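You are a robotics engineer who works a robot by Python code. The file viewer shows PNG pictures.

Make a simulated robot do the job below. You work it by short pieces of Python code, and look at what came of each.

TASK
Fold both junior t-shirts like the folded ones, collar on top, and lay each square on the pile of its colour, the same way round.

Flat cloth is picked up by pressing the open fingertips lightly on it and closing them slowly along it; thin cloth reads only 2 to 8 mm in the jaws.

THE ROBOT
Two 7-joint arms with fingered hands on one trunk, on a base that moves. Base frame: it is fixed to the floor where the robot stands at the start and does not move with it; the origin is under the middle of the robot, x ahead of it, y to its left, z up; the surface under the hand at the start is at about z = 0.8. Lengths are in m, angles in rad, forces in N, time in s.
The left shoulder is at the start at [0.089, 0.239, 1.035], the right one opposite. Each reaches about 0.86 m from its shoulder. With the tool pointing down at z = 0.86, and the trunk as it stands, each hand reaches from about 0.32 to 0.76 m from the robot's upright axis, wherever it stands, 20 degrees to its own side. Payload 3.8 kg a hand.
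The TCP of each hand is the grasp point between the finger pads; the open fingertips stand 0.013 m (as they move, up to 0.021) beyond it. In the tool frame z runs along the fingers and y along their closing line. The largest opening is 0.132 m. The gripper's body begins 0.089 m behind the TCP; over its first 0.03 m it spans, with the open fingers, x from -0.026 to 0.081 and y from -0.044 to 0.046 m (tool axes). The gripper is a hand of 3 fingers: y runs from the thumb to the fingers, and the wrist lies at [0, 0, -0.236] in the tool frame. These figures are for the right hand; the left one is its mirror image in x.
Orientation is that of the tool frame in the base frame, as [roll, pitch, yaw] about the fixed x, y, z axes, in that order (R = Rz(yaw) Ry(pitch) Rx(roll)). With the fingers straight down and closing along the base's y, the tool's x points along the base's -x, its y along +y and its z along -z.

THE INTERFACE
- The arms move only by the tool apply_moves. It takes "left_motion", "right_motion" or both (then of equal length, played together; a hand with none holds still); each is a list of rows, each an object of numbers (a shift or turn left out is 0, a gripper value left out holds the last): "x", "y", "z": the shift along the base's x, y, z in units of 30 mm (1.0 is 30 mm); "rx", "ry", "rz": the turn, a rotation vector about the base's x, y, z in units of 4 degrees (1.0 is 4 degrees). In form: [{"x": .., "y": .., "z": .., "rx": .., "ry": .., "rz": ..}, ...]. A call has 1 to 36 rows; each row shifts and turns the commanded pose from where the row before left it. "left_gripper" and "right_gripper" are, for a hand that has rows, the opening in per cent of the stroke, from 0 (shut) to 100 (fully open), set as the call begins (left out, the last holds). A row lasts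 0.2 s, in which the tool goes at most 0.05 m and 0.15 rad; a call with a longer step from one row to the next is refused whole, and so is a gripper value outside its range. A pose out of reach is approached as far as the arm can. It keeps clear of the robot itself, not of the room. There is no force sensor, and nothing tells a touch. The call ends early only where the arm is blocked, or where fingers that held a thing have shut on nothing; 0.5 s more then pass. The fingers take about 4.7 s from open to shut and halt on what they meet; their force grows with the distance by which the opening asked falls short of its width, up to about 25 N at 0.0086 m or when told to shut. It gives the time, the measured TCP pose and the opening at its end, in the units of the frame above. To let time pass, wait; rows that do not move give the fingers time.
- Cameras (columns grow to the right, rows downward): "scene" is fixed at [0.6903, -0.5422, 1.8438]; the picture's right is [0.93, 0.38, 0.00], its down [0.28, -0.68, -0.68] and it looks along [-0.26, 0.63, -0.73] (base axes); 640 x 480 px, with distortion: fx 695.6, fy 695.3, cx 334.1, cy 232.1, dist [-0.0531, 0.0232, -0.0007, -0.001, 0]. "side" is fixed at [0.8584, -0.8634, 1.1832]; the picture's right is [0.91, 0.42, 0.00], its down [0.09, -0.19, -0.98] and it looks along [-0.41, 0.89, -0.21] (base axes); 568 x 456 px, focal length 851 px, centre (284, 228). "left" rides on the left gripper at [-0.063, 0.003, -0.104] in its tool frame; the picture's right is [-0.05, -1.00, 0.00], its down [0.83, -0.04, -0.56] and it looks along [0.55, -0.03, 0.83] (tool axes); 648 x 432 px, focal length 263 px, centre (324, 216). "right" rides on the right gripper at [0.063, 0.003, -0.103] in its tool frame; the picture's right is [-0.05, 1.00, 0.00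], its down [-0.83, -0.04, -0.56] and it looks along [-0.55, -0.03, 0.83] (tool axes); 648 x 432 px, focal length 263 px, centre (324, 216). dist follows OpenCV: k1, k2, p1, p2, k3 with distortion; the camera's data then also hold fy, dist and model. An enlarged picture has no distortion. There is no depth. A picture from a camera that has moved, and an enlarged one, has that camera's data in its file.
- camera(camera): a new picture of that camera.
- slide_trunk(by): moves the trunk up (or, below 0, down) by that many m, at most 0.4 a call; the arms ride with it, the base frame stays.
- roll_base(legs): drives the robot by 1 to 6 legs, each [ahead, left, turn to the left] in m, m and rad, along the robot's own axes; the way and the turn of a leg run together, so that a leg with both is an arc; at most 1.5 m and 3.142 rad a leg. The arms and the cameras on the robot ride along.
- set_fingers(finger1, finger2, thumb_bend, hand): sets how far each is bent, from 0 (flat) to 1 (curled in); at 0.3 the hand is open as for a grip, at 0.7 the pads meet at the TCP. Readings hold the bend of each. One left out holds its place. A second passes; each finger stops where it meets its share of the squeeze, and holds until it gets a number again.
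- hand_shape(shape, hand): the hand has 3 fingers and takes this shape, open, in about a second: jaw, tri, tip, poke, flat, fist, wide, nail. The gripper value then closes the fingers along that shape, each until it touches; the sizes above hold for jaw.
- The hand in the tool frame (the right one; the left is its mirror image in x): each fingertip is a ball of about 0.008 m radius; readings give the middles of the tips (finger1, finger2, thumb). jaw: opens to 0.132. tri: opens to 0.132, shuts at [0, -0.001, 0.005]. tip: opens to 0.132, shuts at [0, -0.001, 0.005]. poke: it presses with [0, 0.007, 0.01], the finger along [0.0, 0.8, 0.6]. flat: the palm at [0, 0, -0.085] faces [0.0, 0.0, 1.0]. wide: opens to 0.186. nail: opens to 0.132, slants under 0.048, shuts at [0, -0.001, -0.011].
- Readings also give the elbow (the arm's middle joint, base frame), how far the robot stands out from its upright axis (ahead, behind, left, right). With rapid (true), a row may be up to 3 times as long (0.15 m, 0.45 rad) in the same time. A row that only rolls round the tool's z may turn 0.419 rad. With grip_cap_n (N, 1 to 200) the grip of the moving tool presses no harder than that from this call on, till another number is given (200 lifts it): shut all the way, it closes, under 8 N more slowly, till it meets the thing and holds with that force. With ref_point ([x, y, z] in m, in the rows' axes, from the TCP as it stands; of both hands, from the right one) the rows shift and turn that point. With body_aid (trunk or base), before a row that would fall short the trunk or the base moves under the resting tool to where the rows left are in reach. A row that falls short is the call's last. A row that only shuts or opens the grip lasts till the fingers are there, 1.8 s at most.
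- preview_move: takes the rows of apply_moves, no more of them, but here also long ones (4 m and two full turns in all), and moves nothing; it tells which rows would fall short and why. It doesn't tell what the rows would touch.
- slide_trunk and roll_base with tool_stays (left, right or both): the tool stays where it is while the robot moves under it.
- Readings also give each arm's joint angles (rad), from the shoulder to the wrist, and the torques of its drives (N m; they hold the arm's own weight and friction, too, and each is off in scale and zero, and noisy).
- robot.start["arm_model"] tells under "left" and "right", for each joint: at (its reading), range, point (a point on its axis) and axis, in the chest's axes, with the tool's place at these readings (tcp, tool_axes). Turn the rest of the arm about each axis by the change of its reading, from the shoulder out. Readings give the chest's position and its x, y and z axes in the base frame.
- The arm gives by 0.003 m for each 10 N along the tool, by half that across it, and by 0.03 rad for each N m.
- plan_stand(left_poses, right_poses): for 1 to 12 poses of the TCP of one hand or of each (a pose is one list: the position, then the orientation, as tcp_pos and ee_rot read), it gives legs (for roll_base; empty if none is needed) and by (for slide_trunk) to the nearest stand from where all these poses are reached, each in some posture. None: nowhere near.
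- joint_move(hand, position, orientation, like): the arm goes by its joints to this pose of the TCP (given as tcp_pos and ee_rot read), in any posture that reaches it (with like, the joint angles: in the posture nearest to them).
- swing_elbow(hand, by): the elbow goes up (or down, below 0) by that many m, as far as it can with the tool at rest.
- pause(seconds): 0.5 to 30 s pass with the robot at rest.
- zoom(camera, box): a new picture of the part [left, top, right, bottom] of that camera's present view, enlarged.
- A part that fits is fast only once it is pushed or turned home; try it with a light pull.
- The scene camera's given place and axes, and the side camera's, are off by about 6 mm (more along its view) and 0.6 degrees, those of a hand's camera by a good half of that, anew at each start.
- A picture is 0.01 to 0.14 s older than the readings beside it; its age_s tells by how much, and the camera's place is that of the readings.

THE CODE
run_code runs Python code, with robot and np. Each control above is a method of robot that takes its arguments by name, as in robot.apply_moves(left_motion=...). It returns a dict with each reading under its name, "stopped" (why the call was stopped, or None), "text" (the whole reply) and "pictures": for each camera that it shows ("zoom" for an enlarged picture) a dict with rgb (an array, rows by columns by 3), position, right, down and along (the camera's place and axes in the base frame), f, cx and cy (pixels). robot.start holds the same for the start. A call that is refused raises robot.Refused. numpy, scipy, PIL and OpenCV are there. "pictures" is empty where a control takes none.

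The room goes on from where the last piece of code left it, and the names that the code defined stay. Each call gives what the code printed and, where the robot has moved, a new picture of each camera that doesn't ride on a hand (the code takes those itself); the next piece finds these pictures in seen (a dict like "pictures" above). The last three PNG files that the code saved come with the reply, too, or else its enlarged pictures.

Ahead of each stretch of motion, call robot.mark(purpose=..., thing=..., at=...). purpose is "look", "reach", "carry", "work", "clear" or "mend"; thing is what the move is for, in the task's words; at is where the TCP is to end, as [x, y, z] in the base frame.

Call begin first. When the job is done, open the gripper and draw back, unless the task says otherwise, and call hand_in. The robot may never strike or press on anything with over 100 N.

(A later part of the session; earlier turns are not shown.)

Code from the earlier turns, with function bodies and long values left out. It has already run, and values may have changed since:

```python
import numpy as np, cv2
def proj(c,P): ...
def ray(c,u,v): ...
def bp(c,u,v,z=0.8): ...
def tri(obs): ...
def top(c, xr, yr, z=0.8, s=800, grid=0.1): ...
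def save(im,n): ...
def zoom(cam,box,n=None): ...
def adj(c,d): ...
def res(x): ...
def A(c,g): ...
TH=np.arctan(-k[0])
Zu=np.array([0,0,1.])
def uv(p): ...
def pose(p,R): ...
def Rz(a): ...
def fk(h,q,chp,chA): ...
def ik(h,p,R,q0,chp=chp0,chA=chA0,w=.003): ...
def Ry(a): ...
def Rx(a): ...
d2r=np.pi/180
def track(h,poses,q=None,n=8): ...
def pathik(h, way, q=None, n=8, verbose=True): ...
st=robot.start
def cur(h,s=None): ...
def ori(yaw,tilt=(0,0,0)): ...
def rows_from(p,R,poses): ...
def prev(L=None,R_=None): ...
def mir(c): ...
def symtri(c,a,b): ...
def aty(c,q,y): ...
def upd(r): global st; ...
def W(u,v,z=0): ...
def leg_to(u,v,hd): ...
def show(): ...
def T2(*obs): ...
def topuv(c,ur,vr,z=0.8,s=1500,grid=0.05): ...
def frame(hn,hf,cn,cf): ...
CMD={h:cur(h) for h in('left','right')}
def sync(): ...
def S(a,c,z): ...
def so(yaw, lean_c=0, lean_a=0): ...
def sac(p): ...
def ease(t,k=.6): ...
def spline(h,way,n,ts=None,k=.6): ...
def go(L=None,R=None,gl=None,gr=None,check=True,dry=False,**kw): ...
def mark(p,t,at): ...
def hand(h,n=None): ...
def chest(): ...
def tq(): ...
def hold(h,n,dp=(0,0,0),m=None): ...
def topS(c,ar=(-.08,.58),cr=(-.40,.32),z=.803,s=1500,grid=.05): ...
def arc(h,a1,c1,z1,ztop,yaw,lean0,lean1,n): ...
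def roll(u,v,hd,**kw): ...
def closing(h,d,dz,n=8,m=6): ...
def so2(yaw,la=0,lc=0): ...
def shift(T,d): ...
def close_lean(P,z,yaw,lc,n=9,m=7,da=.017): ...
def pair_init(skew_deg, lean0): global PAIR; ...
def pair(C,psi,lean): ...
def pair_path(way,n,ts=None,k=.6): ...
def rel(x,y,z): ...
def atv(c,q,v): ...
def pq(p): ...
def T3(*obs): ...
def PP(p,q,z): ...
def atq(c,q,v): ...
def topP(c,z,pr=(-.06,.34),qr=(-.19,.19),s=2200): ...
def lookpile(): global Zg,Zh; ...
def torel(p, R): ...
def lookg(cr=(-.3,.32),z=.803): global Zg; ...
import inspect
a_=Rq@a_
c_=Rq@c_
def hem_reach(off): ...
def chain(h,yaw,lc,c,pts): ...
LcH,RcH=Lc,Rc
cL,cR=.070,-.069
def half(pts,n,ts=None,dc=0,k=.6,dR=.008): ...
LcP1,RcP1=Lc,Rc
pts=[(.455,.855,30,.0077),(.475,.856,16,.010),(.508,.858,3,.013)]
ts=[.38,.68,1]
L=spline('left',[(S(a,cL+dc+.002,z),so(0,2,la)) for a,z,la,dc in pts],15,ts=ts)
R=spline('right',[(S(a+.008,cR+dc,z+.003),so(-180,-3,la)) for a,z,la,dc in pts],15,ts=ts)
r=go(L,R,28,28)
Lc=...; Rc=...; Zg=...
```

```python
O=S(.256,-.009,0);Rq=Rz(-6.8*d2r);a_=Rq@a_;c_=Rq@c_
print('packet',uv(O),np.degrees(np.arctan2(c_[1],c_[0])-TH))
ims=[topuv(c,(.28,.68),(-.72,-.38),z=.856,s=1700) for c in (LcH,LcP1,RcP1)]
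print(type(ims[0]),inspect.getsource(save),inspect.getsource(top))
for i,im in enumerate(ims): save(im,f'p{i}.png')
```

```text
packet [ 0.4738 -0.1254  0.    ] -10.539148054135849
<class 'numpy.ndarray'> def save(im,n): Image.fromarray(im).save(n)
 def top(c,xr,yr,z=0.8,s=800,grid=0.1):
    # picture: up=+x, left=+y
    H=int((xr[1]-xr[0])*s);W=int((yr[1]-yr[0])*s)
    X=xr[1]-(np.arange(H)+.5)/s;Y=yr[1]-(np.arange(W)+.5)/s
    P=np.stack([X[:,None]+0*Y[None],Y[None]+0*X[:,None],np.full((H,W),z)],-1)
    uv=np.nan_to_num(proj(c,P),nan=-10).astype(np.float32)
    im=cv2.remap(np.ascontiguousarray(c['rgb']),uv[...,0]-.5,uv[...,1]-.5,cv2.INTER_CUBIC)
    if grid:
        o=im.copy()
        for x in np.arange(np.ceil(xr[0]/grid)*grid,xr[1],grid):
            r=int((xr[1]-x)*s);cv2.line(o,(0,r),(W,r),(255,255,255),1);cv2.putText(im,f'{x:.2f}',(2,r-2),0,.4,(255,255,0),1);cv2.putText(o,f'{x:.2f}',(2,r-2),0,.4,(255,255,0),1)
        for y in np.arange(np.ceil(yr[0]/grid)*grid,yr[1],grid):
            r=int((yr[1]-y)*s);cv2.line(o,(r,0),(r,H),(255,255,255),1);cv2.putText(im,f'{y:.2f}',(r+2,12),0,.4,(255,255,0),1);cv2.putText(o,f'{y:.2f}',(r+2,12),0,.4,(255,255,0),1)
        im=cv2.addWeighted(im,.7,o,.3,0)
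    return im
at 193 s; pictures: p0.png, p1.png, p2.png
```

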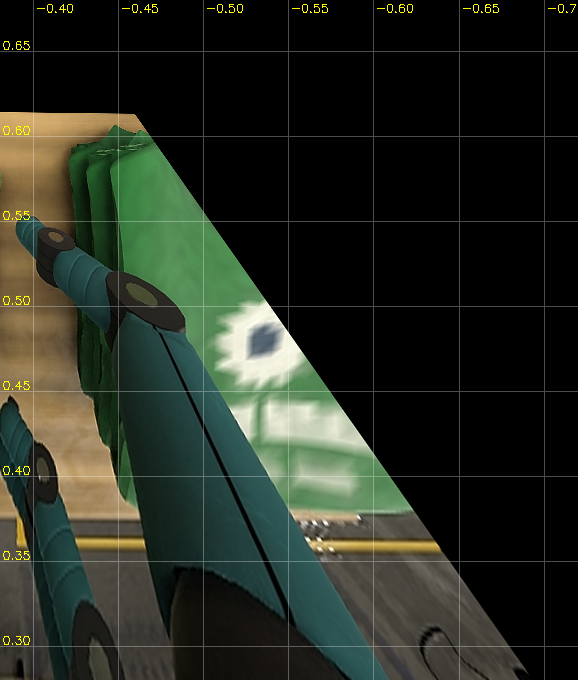

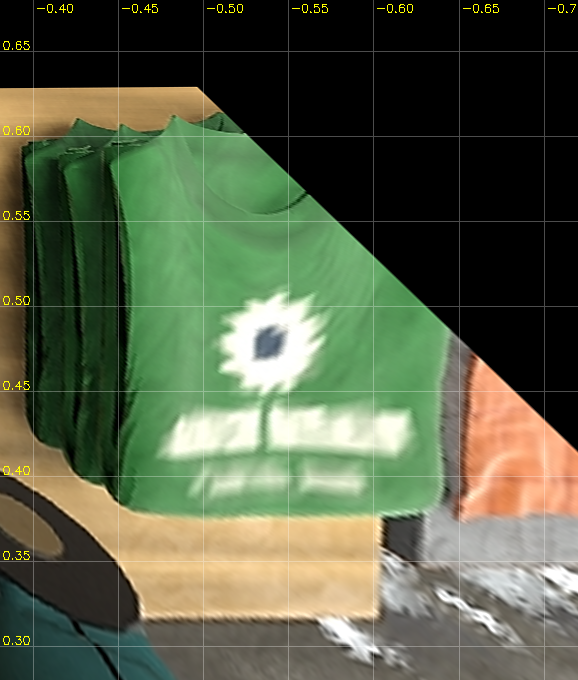

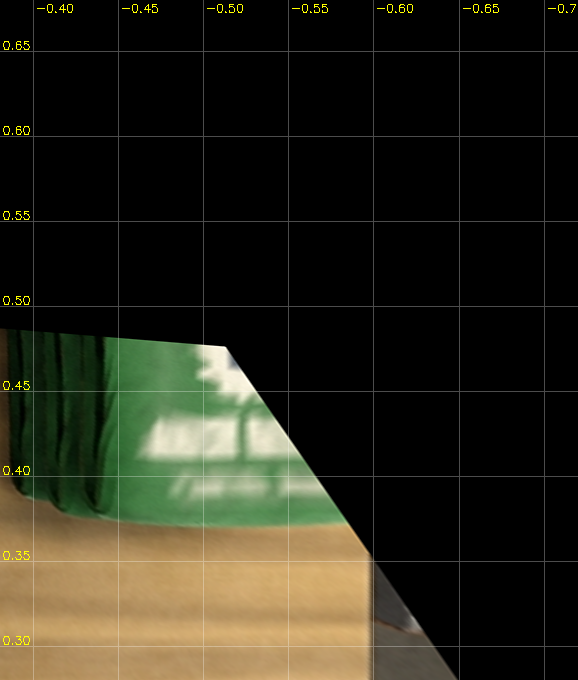

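```python
PH=TH+1.0*d2r;P_=np.array([np.cos(PH),np.sin(PH),0]);Q_=np.array([-np.sin(PH),np.cos(PH),0]);FP=W(.364,-.541,0)
print(FP,sac(CMD['left'][0]),sac(CMD['right'][0]))
def to_fold():
    L=spline('left',[(S(.235,.068,.888),so(4,2,2)),(S(.09,.072,.893),so(1,2,-2)),(S(.012,.073,.868),so(0,2,-5))],14,ts=[.25,.68,1])
    R=spline('right',[(S(.228,-.073,.89),so(-176,-3,2)),(S(.095,-.071,.895),so(-179,-3,-2)),(S(.019,-.070,.871),so(-180,-3,-5))],14,ts=[.25,.68,1])
    return L,R
L,R=to_fold()
keep=dict(CMD)
L1=[(S(.012,.073,.8138),so(0,2,-5)),(S(.029,.073,.8138),so(0,2,-14))]
R1=[(S(.019,-.070,.8164),so(-180,-3,-5)),(S(.034,-.070,.8164),so(-180,-3,-14))]
CMD['left']=L1[-1];CMD['right']=R1[-1]
C0,psi0=pair_init(0,-14);hd=st['robot x, y, heading'][2]/d2r
print(C0,psi0,hd,Rz(-hd*d2r)@(C0-rel(0,0,0)))
def carry_way(C0,psi0,x=.75,z=1.125):
    E=rel(x,0,z)
    return [(C0,psi0,-14),(C0+.03*a_+.07*Zu,psi0,-2),(C0+.11*a_+.19*Zu,psi0+3,20),(C0+.14*a_+.275*Zu+.02*c_,psi0+18,36),((C0+.14*a_+.30*Zu)*.5+E*.5,psi0+60,41),(E,hd+90,42)]
for x,z in ((.75,1.125),(.73,1.125)):
    l,r_=pair_path(carry_way(C0,psi0,x,z),18)
    CMD.update(keep)
    print(x,z);go(L+L1+l,R+R1+r_,dry=True)
CMD.update(keep)
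```

```text
[ 0.49433499 -0.4252175   0.        ] [0.2614 0.0635 0.858 ] [ 0.2526 -0.0775  0.861 ]
[0.48897897 0.03614745 0.8151    ] 4.825590054854518 15.355268909506064 [ 0.4463784  -0.02618997  0.8151    ]
0.75 1.125
PREVIEW right hand would fall short: row 25, 26 (row 25: joint 1, 6 at its end (1 is at the shoulder); short by 0.023 m and 0.105 rad; another posture of the arm reaches the last pose; with body_aid the robot looks for a place from which the rows are in reach)
left fingertips at the last pose, as now bent (base frame): [[0.739, 0.219, 1.104], [0.746, 0.196, 1.105], [0.781, 0.218, 1.142]]
right fingertips at the last pose, as now bent (base frame): [[0.81, 0.091, 1.138], [0.817, 0.068, 1.137], [0.774, 0.068, 1.102]]
0.73 1.125
PREVIEW right hand would fall short: row 25, 26 (row 25: joint 1, 6 at its end (1 is at the shoulder); short by 0.019 m and 0.087 rad; another posture of the arm reaches the last pose; with body_aid the robot looks for a place from which the rows are in reach)
left fingertips at the last pose, as now bent (base frame): [[0.72, 0.214, 1.104], [0.726, 0.191, 1.105], [0.762, 0.213, 1.142]]
right fingertips at the last pose, as now bent (base frame): [[0.791, 0.086, 1.138], [0.798, 0.063, 1.137], [0.754, 0.063, 1.102]]
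at 193 s; pictures: scene, side
```

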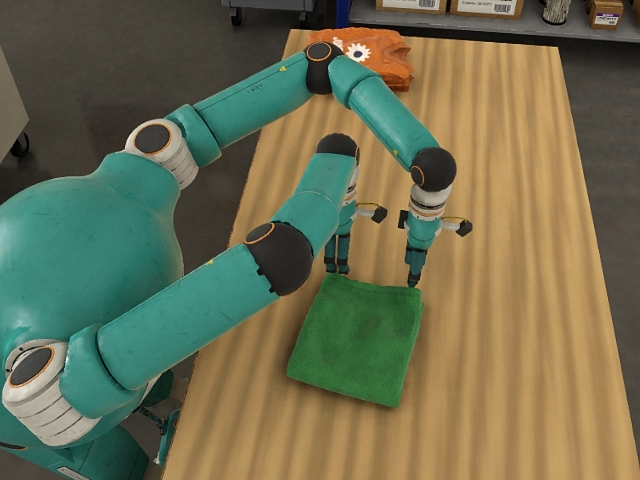

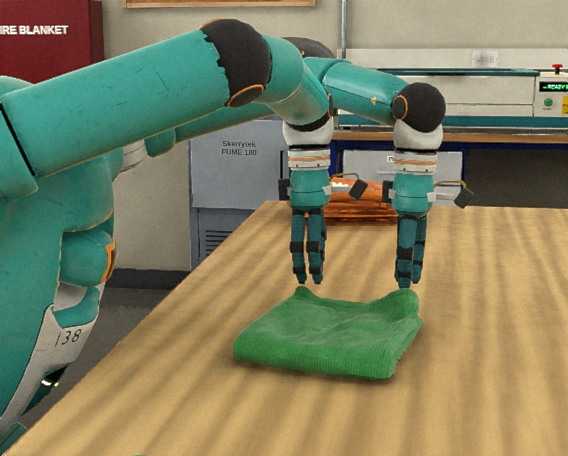

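```python
def carry_way(C0,psi0,x=.75,z=1.125,l=(-6,8,20,33),ps=(0,5,25,62)):
    E=rel(x,0,z);M=C0+.125*a_+.30*Zu
    return [(C0,psi0,-14),(C0+.025*a_+.07*Zu,psi0+ps[0],l[0]),(C0+.085*a_+.185*Zu+.005*c_,psi0+ps[1],l[1]),(C0+.115*a_+.275*Zu+.04*c_,psi0+ps[2],l[2]),(M*.45+E*.55,psi0+ps[3],l[3]),(E,hd+90,42)]
for l_,ps in (((-6,8,20,33),(0,5,25,62)),((-8,3,12,28),(0,8,30,65)),((-4,12,26,37),(0,8,32,68))):
    l,r_=pair_path(carry_way(C0,psi0,.75,1.125,l_,ps),18)
    print(l_,ps);go(L+L1+l,R+R1+r_,dry=True)
```

```text
(-6, 8, 20, 33) (0, 5, 25, 62)
PREVIEW every row is in reach
left fingertips at the last pose, as now bent (base frame): [[0.739, 0.219, 1.104], [0.745, 0.196, 1.105], [0.781, 0.218, 1.142]]
right fingertips at the last pose, as now bent (base frame): [[0.81, 0.091, 1.138], [0.817, 0.068, 1.137], [0.774, 0.068, 1.102]]
(-8, 3, 12, 28) (0, 8, 30, 65)
PREVIEW every row is in reach
left fingertips at the last pose, as now bent (base frame): [[0.739, 0.219, 1.104], [0.745, 0.196, 1.105], [0.781, 0.218, 1.142]]
right fingertips at the last pose, as now bent (base frame): [[0.81, 0.091, 1.138], [0.817, 0.068, 1.137], [0.773, 0.068, 1.102]]
(-4, 12, 26, 37) (0, 8, 32, 68)
PREVIEW every row is in reach
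left fingertips at the last pose, as now bent (base frame): [[0.739, 0.219, 1.104], [0.746, 0.196, 1.105], [0.781, 0.218, 1.142]]
right fingertips at the last pose, as now bent (base frame): [[0.81, 0.091, 1.138], [0.817, 0.068, 1.137], [0.774, 0.068, 1.102]]
at 193 s; pictures: scene, side
```

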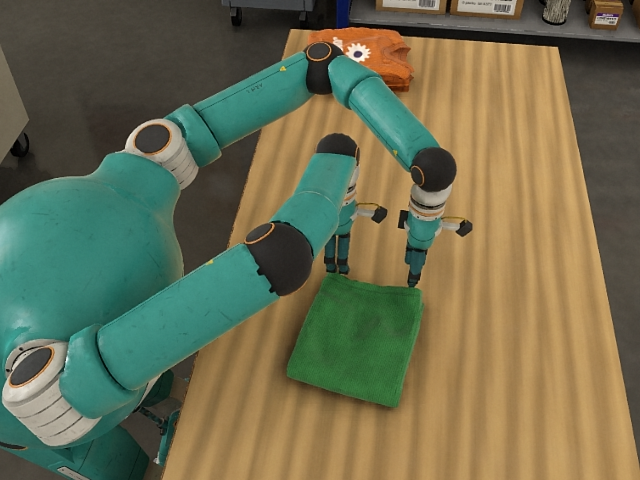

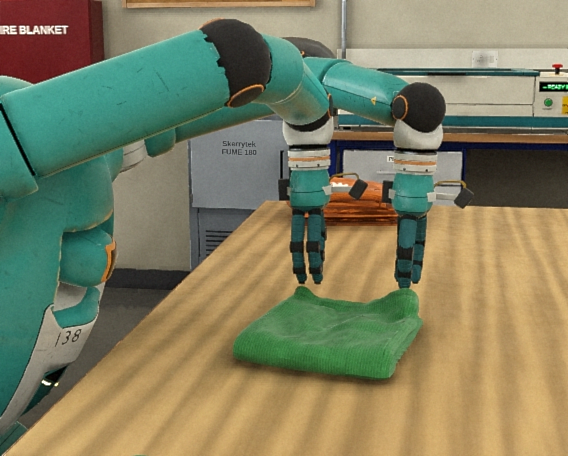

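```python
L=spline('left',[(S(.257,.065,.886),so(6,2,2)),(S(.12,.072,.897),so(2,2,-2)),(S(.012,.073,.868),so(0,2,-5))],15,ts=[.25,.66,1])
R=spline('right',[(S(.249,-.076,.888),so(-174,-3,2)),(S(.12,-.072,.899),so(-178,-3,-2)),(S(.019,-.070,.871),so(-180,-3,-5))],15,ts=[.25,.66,1])
mark('reach','green t-shirt, fold edge',S(.012,.073,.814))
r=go(L,R,30,30)
if r:
    Lc=hand('left','l.png');Rc=hand('right','r.png');show()
    Zg=A(zoom('scene',[270,250,460,420]),'scene');save(topS(Zg,ar=(-.08,.32),cr=(-.17,.17),z=.818,s=2400),'a.png')
```

```text
left sac [0.0139 0.0731 0.8681] err mm [-0.1  1.9  0.1] rot 0.004 w 0.0398
right sac [ 0.0191 -0.0711  0.8706] err mm [-1.1  0.  -0.4] rot 0.006 w 0.0392
t 196.2 base uv [ 0.0347 -0.0684] hd -0.0 chest [0.0999, -0.0456, 1.0419]
left uv [ 0.5482 -0.1251  0.8681] w 0.0398 q [2.342, 0.506, -1.574, 1.332, -1.253, 1.522, -0.466] tips [[-0.0121, 0.0267, 0.0049], [0.0115, 0.0283, 0.005], [0.0003, -0.0296, 0.0038]]
right uv [ 0.4075 -0.0936  0.8706] w 0.0392 q [2.609, 0.913, -1.805, 2.222, -1.274, 1.052, 0.319] tips [[0.0125, 0.0279, 0.005], [-0.0126, 0.0267, 0.0056], [0.0001, -0.0289, 0.0036]]
at 196 s; pictures: scene, side, l.png, r.png, a.png
```

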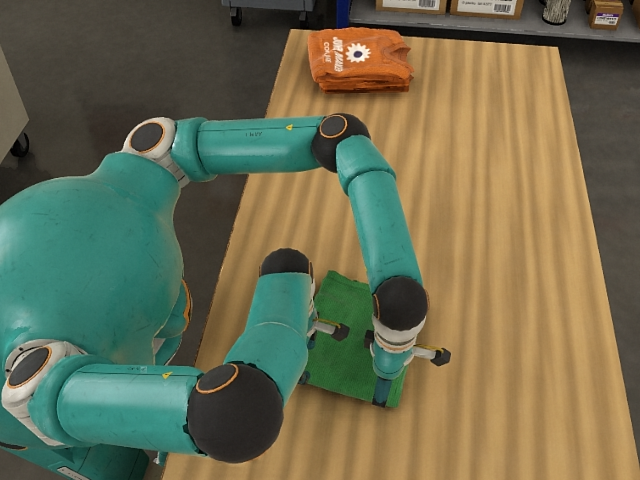

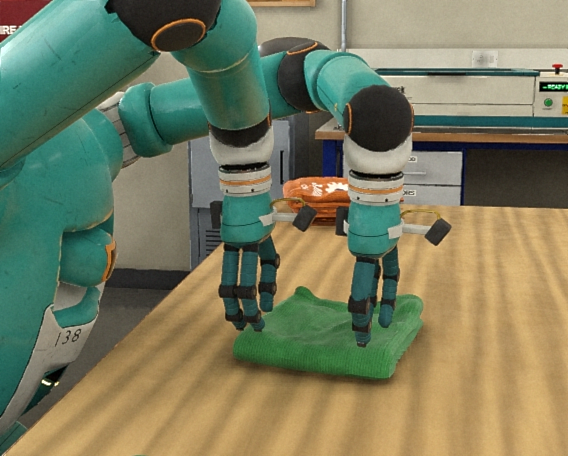

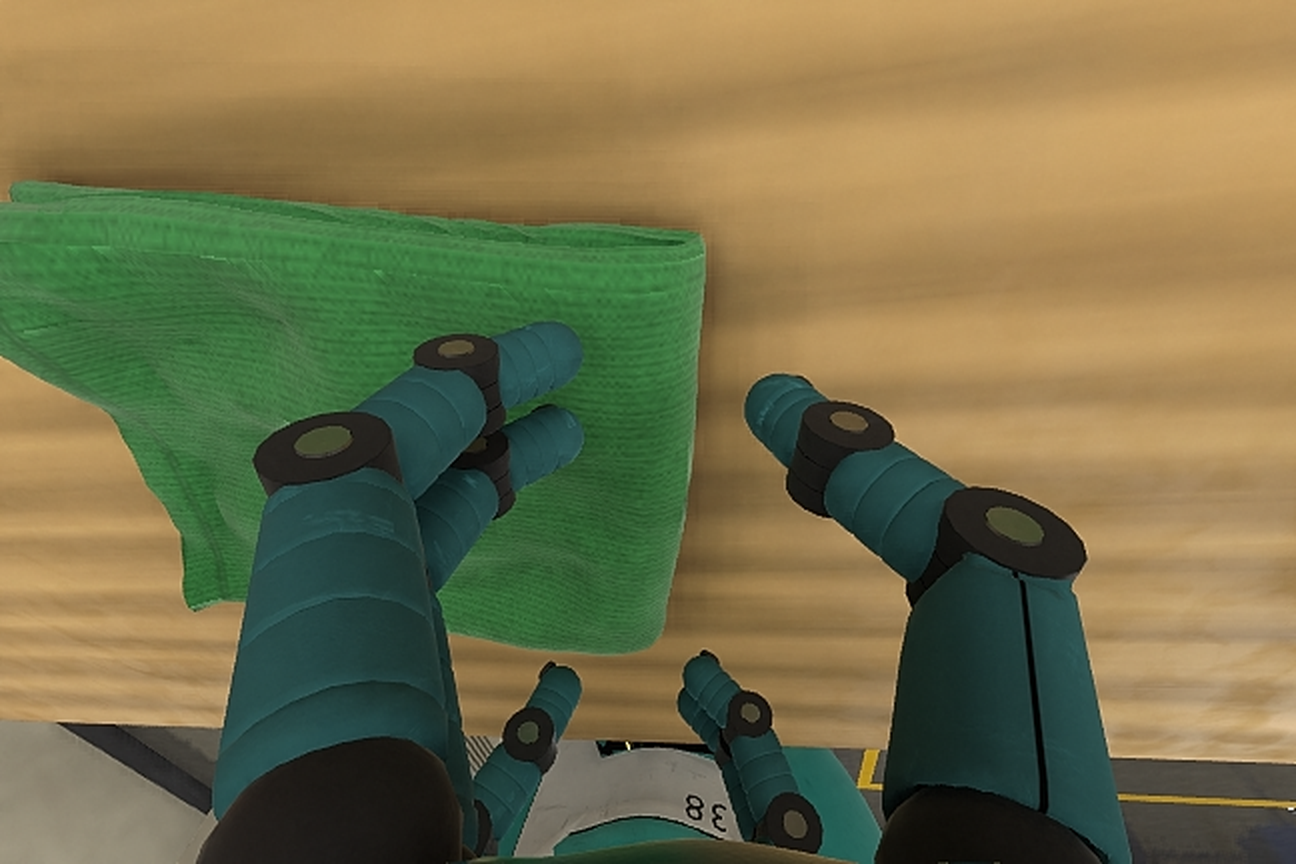

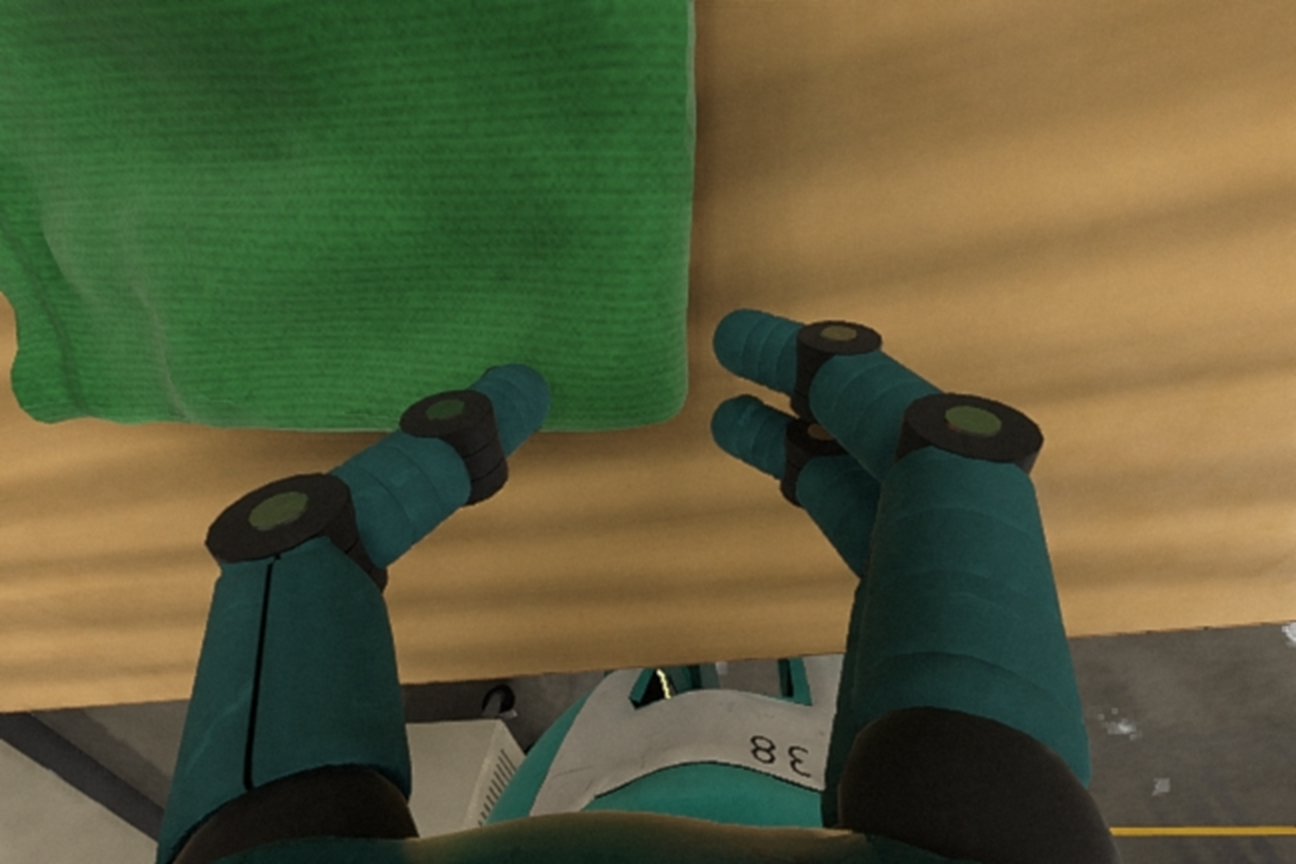

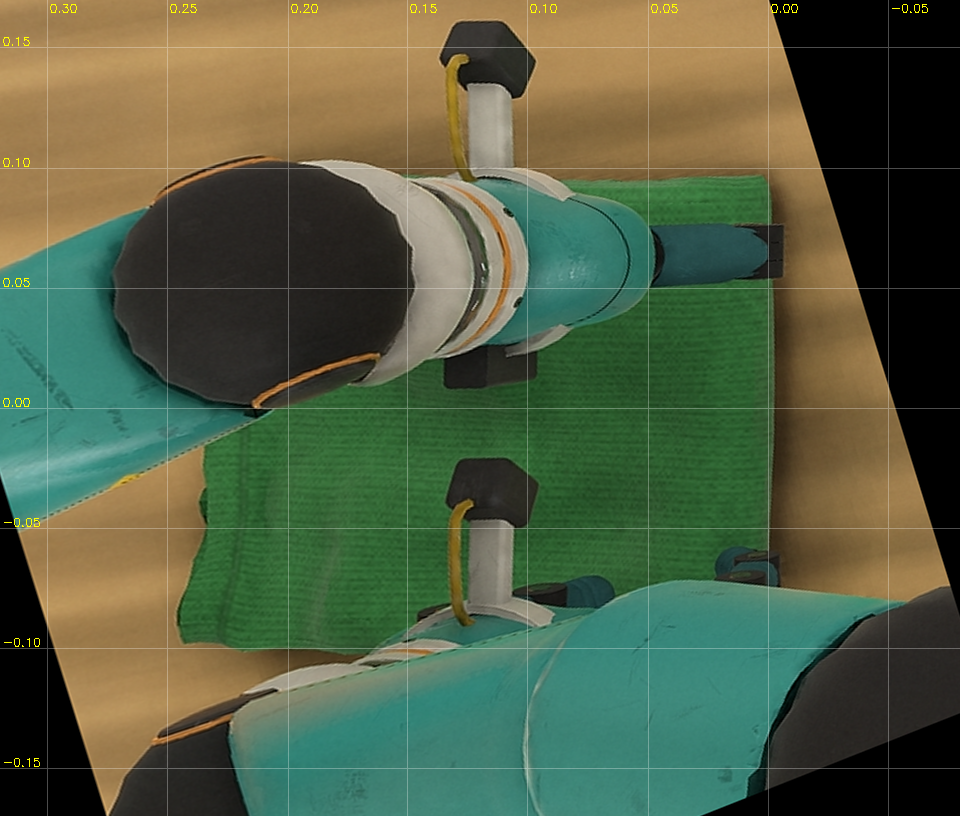

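```python
for n,c,p,z in [('L apexF',Lc,(706,250),.812),('L apex',Lc,(700,330),.812),('L apex2',Lc,(692,460),.812),('L apexN',Lc,(664,625),.814),('L far',Lc,(600,226),.808),('L far2',Lc,(300,203),.808),
 ('R apex0',Rc,(694,30),.814),('R apex',Rc,(688,300),.814),('R apexN',Rc,(686,395),.814),('R near',Rc,(590,431),.822),('R near2',Rc,(300,430),.82)]:
    print(n,np.round(sac(bp(c,p[0]/2,p[1]/2,z)),4))
```

```text
L apexF [0.0029 0.0942 0.812 ]
L apex [0.002  0.0689 0.812 ]
L apex2 [-7.00e-04  1.59e-02  8.12e-01]
L apexN [ 0.0028 -0.0864  0.814 ]
L far [0.0349 0.0976 0.808 ]
L far2 [0.1269 0.0977 0.808 ]
R apex0 [0.0096 0.0056 0.814 ]
R apex [ 0.0116 -0.0614  0.814 ]
R apexN [ 0.0126 -0.0944  0.814 ]
R near [ 0.0456 -0.1043  0.822 ]
R near2 [ 0.1562 -0.106   0.82  ]
at 196 s; pictures: none, as the robot has not moved
```

```python
PL=(.014,.0695);PR=(.0238,-.0715)
mark('reach','green t-shirt, fold edge',S(*PL,.8145))
L=spline('left',[(S(*PL,.8148),so(0,2,-5))],6)
R=spline('right',[(S(*PR,.8174),so(-180,-3,-5))],6)
r=go(L,R);tq()
Lc=hand('left','l.png');Rc=hand('right','r.png');Zs=zoom('side',[210,250,450,400],'s.png')
```

```text
left sac [0.0149 0.0693 0.8169] err mm [-0.3  0.9  2.1] rot 0.003 w 0.0402
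right sac [ 0.025  -0.0719  0.8187] err mm [-0.5  1.2  1.3] rot 0.006 w 0.0393
  tq [15.11, 4.2, 4.05, -0.92, 0.1, -0.35, -0.2] [11.4, 2.31, 3.71, -0.92, 0.01, -0.26, 0.0]
  tips [[-0.0123, 0.0279, 0.0054], [0.0115, 0.0283, 0.005], [0.0003, -0.0296, 0.0038]] [[0.0125, 0.0279, 0.005], [-0.0126, 0.0267, 0.0056], [-0.0008, -0.0273, 0.0039]]
at 198 s; pictures: scene, side, l.png, r.png, s.png
```

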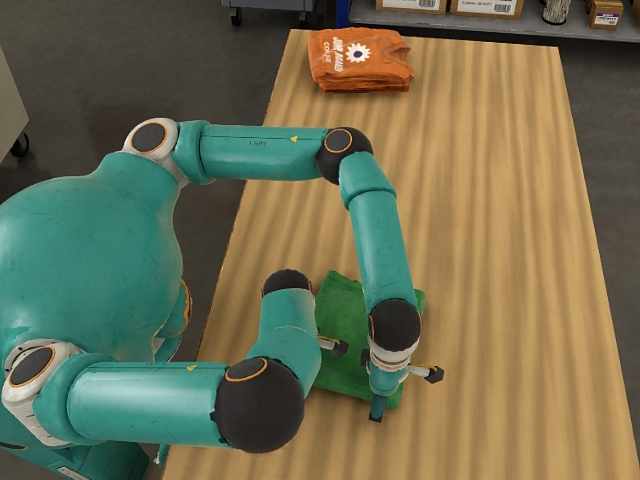

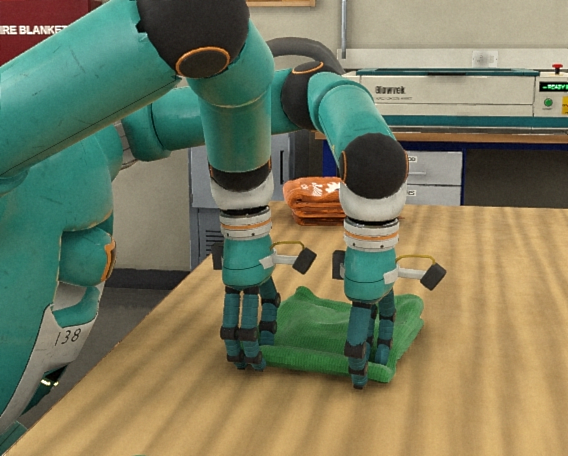

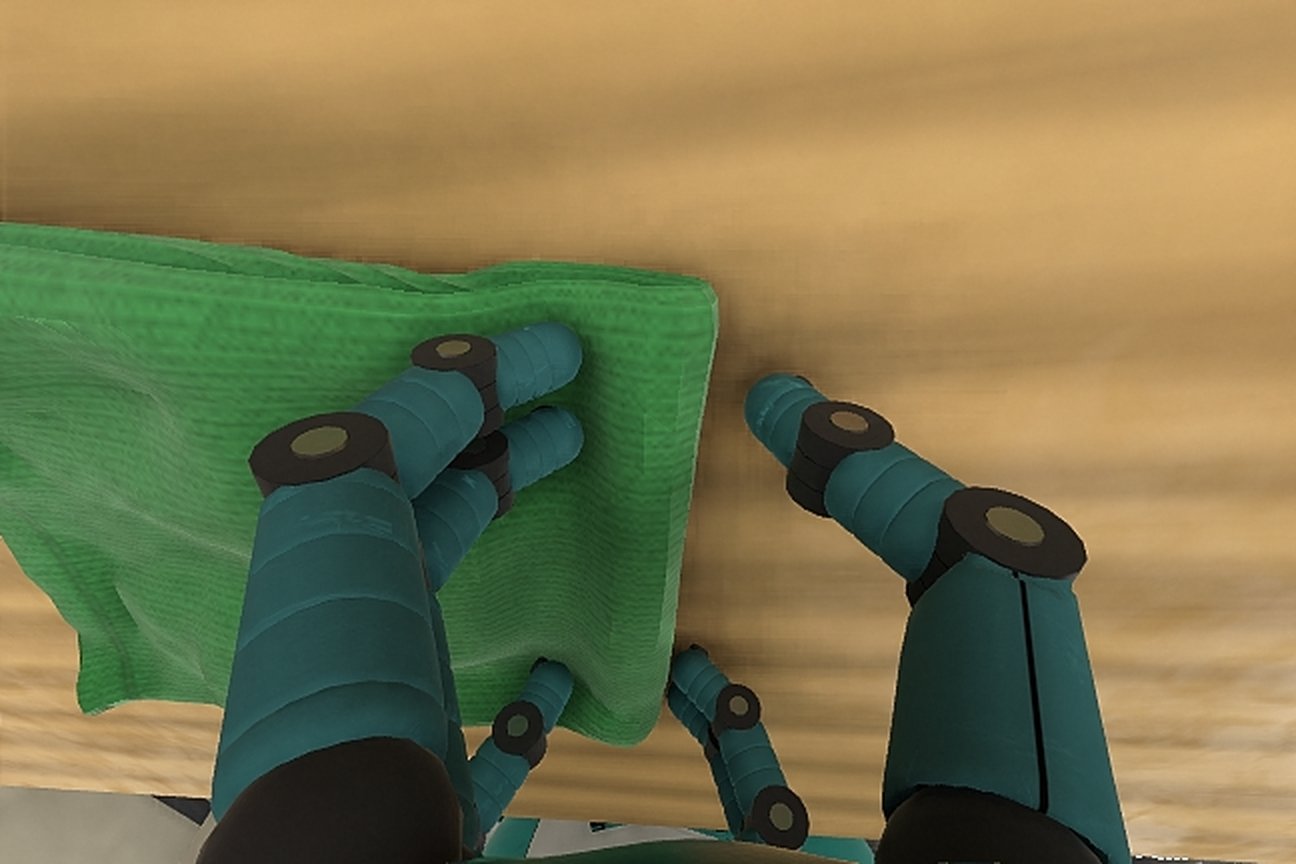

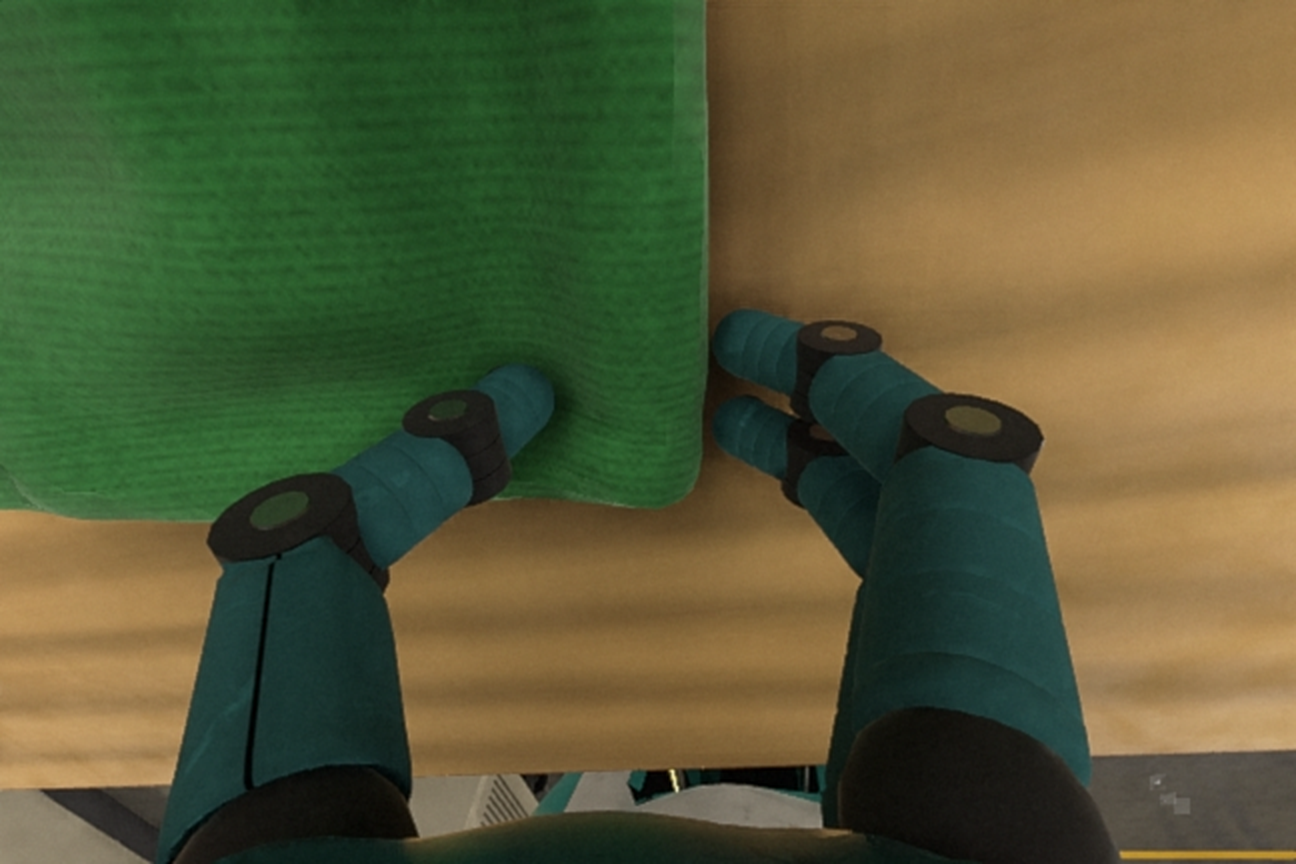

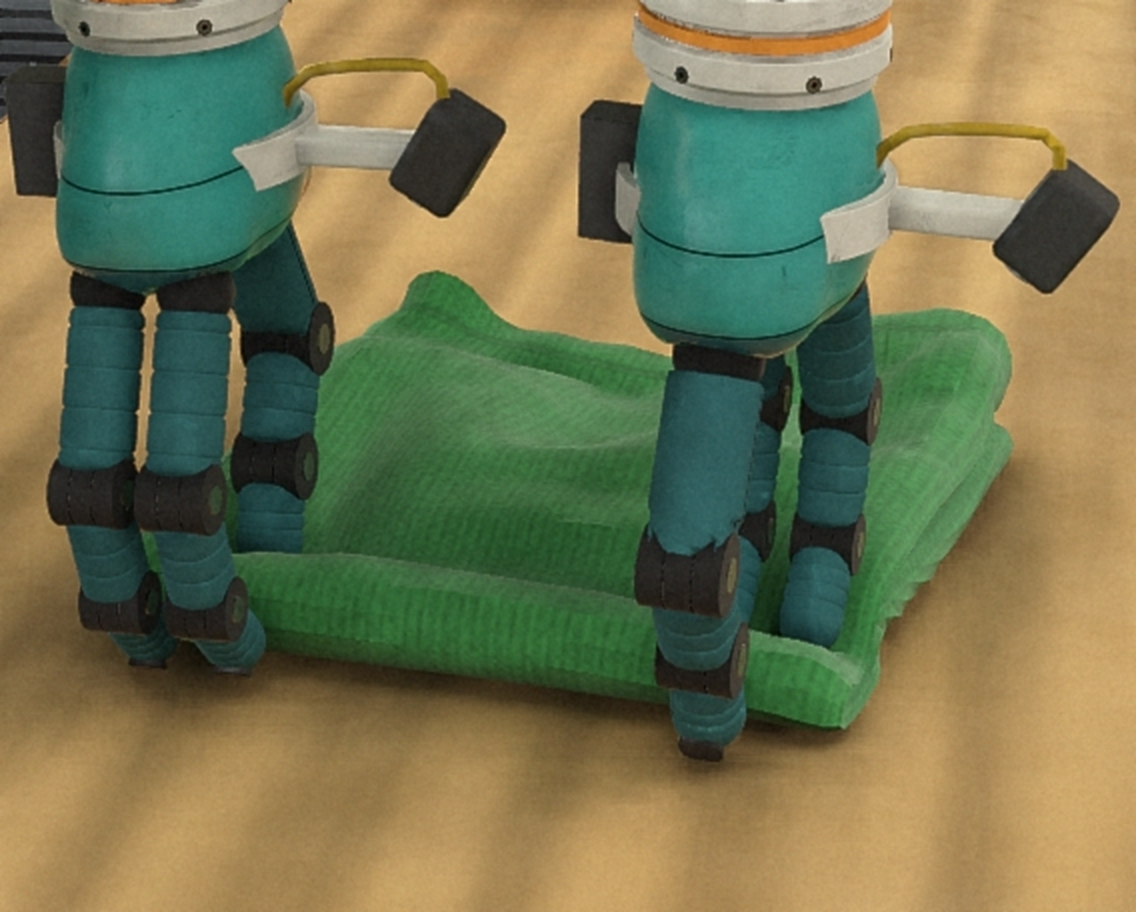

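```python
mark('work','green t-shirt, pinch fold edge',S(PL[0]+.016,PL[1],.8138))
r=go(close_lean(PL,.8138,0,2,da=.016),close_lean(PR,.8164,-180,-3,da=.012),0,0);tq()
Lc=hand('left','l.png');Rc=hand('right','r.png');Zs=zoom('side',[210,250,450,400],'s.png')
```

```text
left sac [0.0311 0.0692 0.8172] err mm [-0.4  1.   3.4] rot 0.003 w 0.0055
right sac [ 0.0364 -0.0718  0.8177] err mm [-0.4  0.6  1.3] rot 0.003 w 0.0064
  tq [13.39, 5.03, 3.54, -1.4, 0.09, -0.6, -0.21] [11.03, 0.94, 4.23, -1.41, -0.08, -0.44, 0.06]
  tips [[-0.0125, 0.0119, 0.0053], [0.0116, 0.011, 0.0061], [-0.001, -0.0098, 0.0031]] [[0.0115, 0.0052, 0.0068], [-0.0125, 0.0046, 0.0061], [-0.0004, -0.0244, 0.0051]]
at 203 s; pictures: scene, side, l.png, r.png, s.png
```

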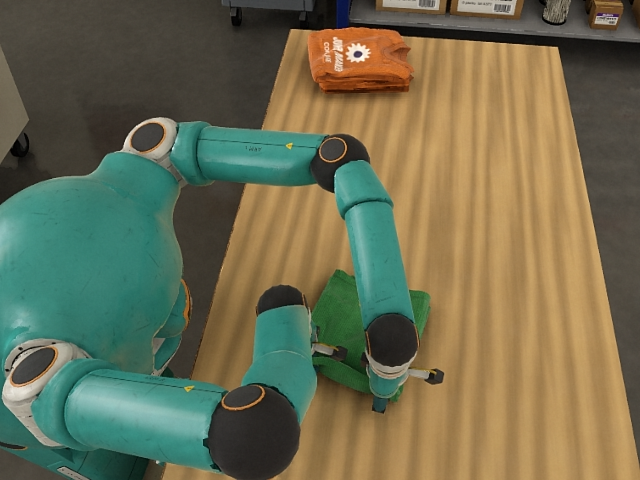

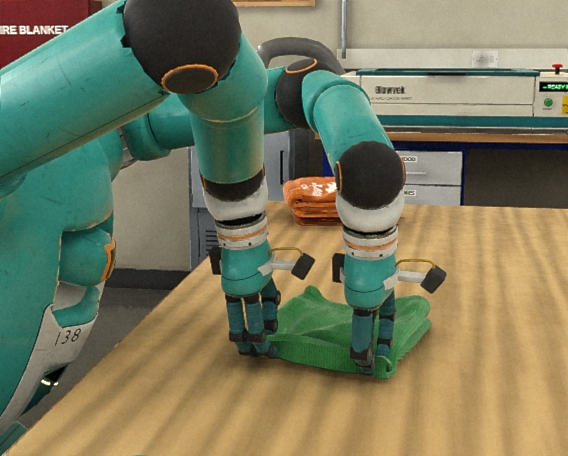

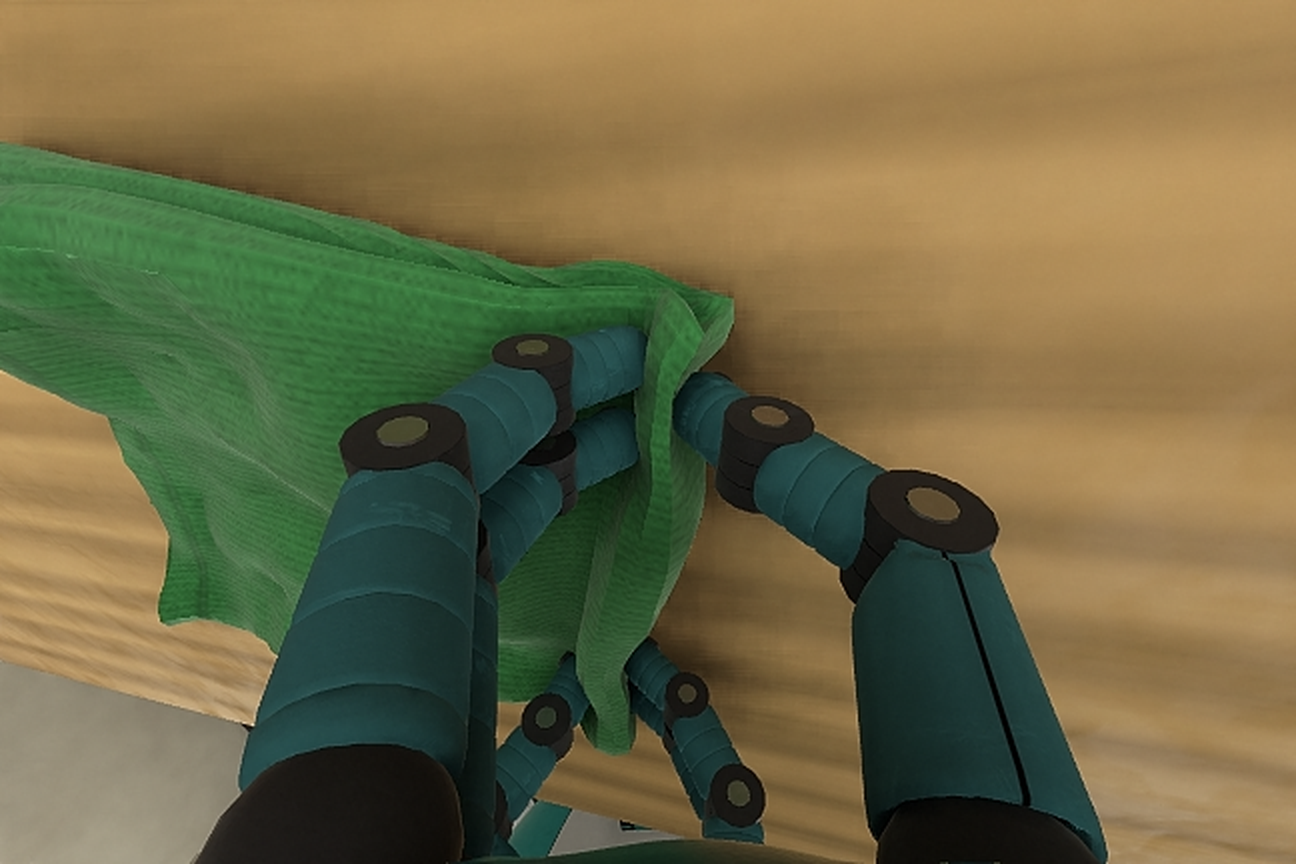

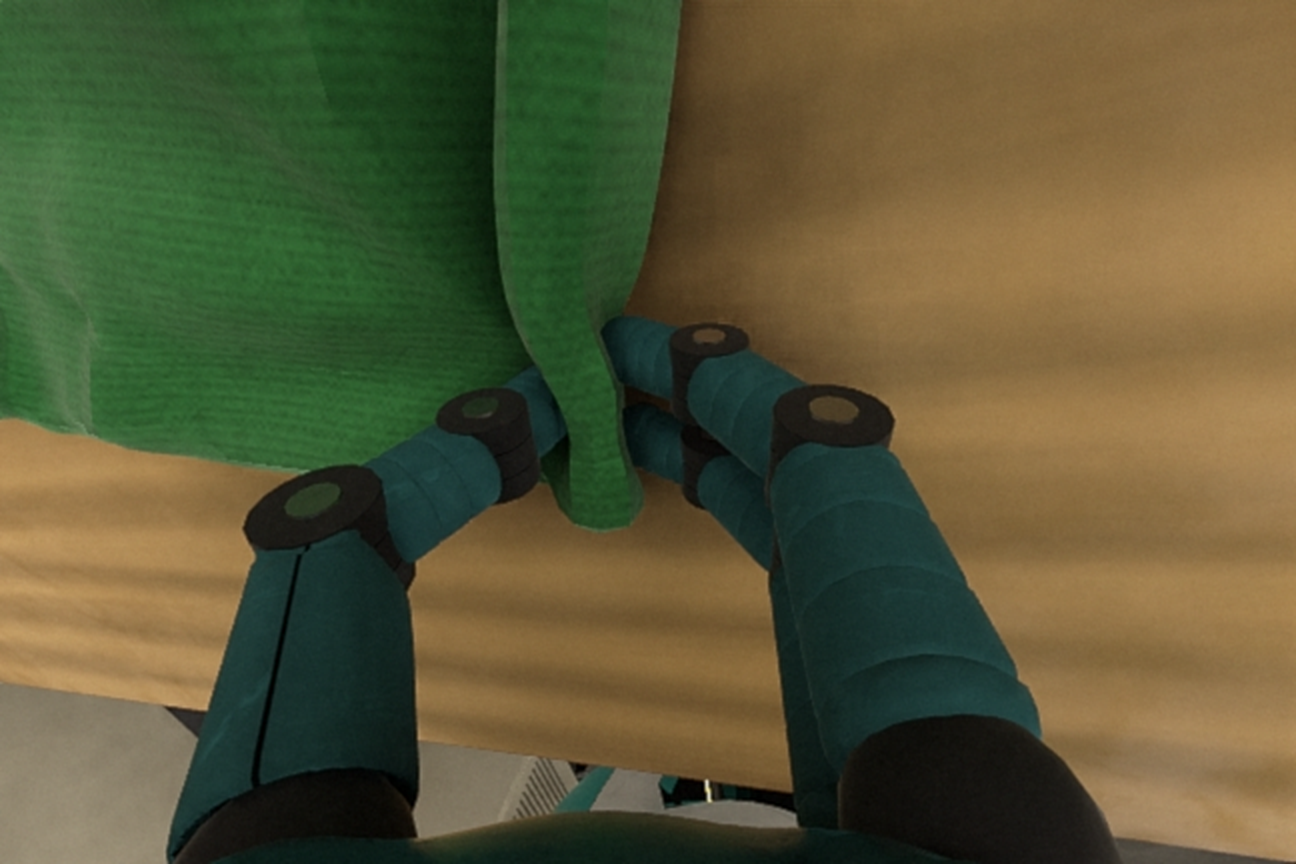

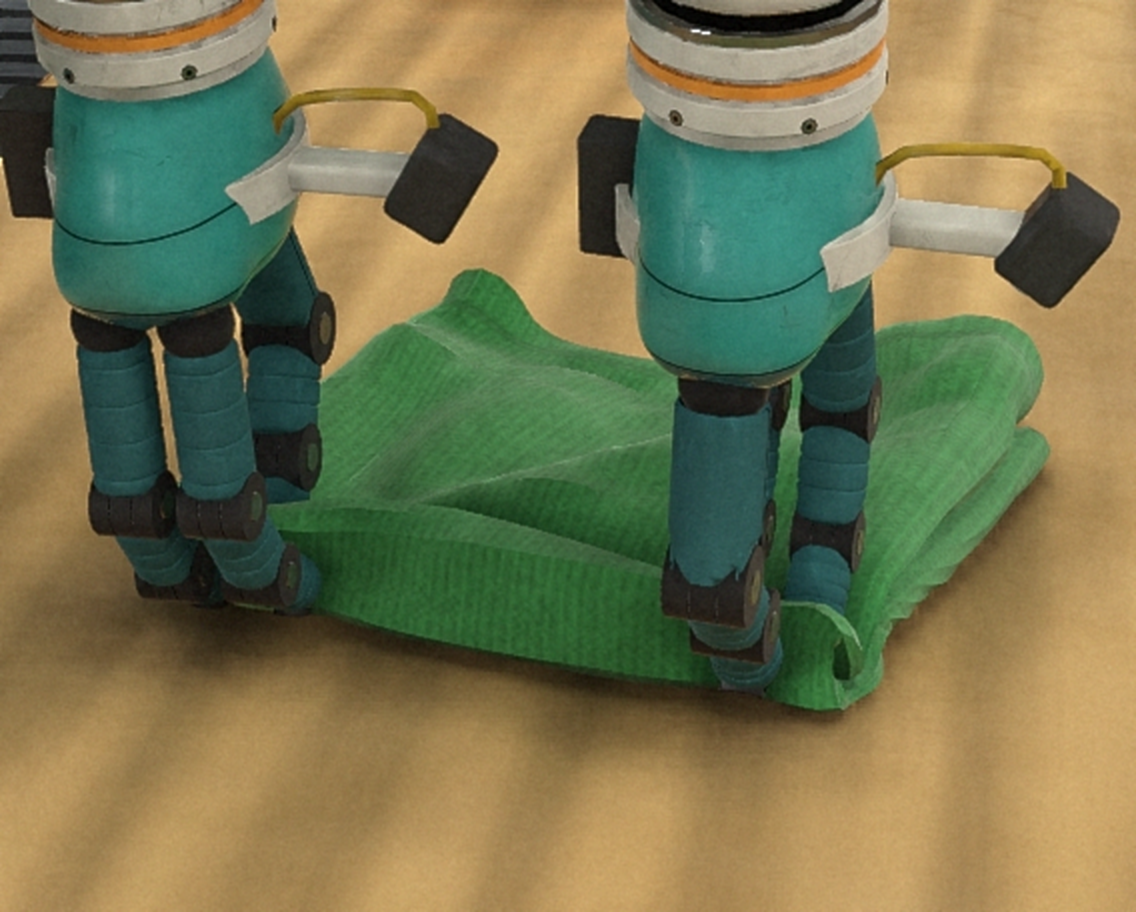

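```python
C0,psi0=pair_init(0,-14);hd=st['robot x, y, heading'][2]/d2r
way=carry_way(C0,psi0,.75,1.125,(-5,10,23,35),(0,6,28,65))
l,r_=pair_path(way,36)
mark('carry','green t-shirt, to the green pile',way[-1][0])
r=go(l,r_)
if r:
    show();Lc=hand('left','l.png');Rc=hand('right','r.png')
```

```text
left sac [0.183  0.2846 1.1266] err mm [-0.5  0.4 -0.1] rot 0.005 w 0.005
right sac [0.0439 0.306  1.1236] err mm [0.5 1.  0.3] rot 0.006 w 0.0056
t 211.2 base uv [ 0.0347 -0.0684] hd -0.0 chest [0.0996, -0.0453, 1.0425]
left uv [0.7871 0.0024 1.1266] w 0.005 q [2.606, 0.754, -1.667, 0.977, -1.529, 1.222, 0.791] tips [[-0.0114, 0.0089, 0.0039], [0.0115, 0.0096, 0.0051], [-0.0002, -0.0092, 0.0024]]
right uv [ 0.7827 -0.1382  1.1236] w 0.0056 q [2.552, 0.761, -1.543, 1.007, -1.618, 1.264, -2.334] tips [[0.0125, 0.0003, 0.0044], [-0.0119, 0.0016, 0.0041], [-0.0006, -0.0186, 0.0037]]
at 212 s; pictures: scene, side, l.png, r.png
```

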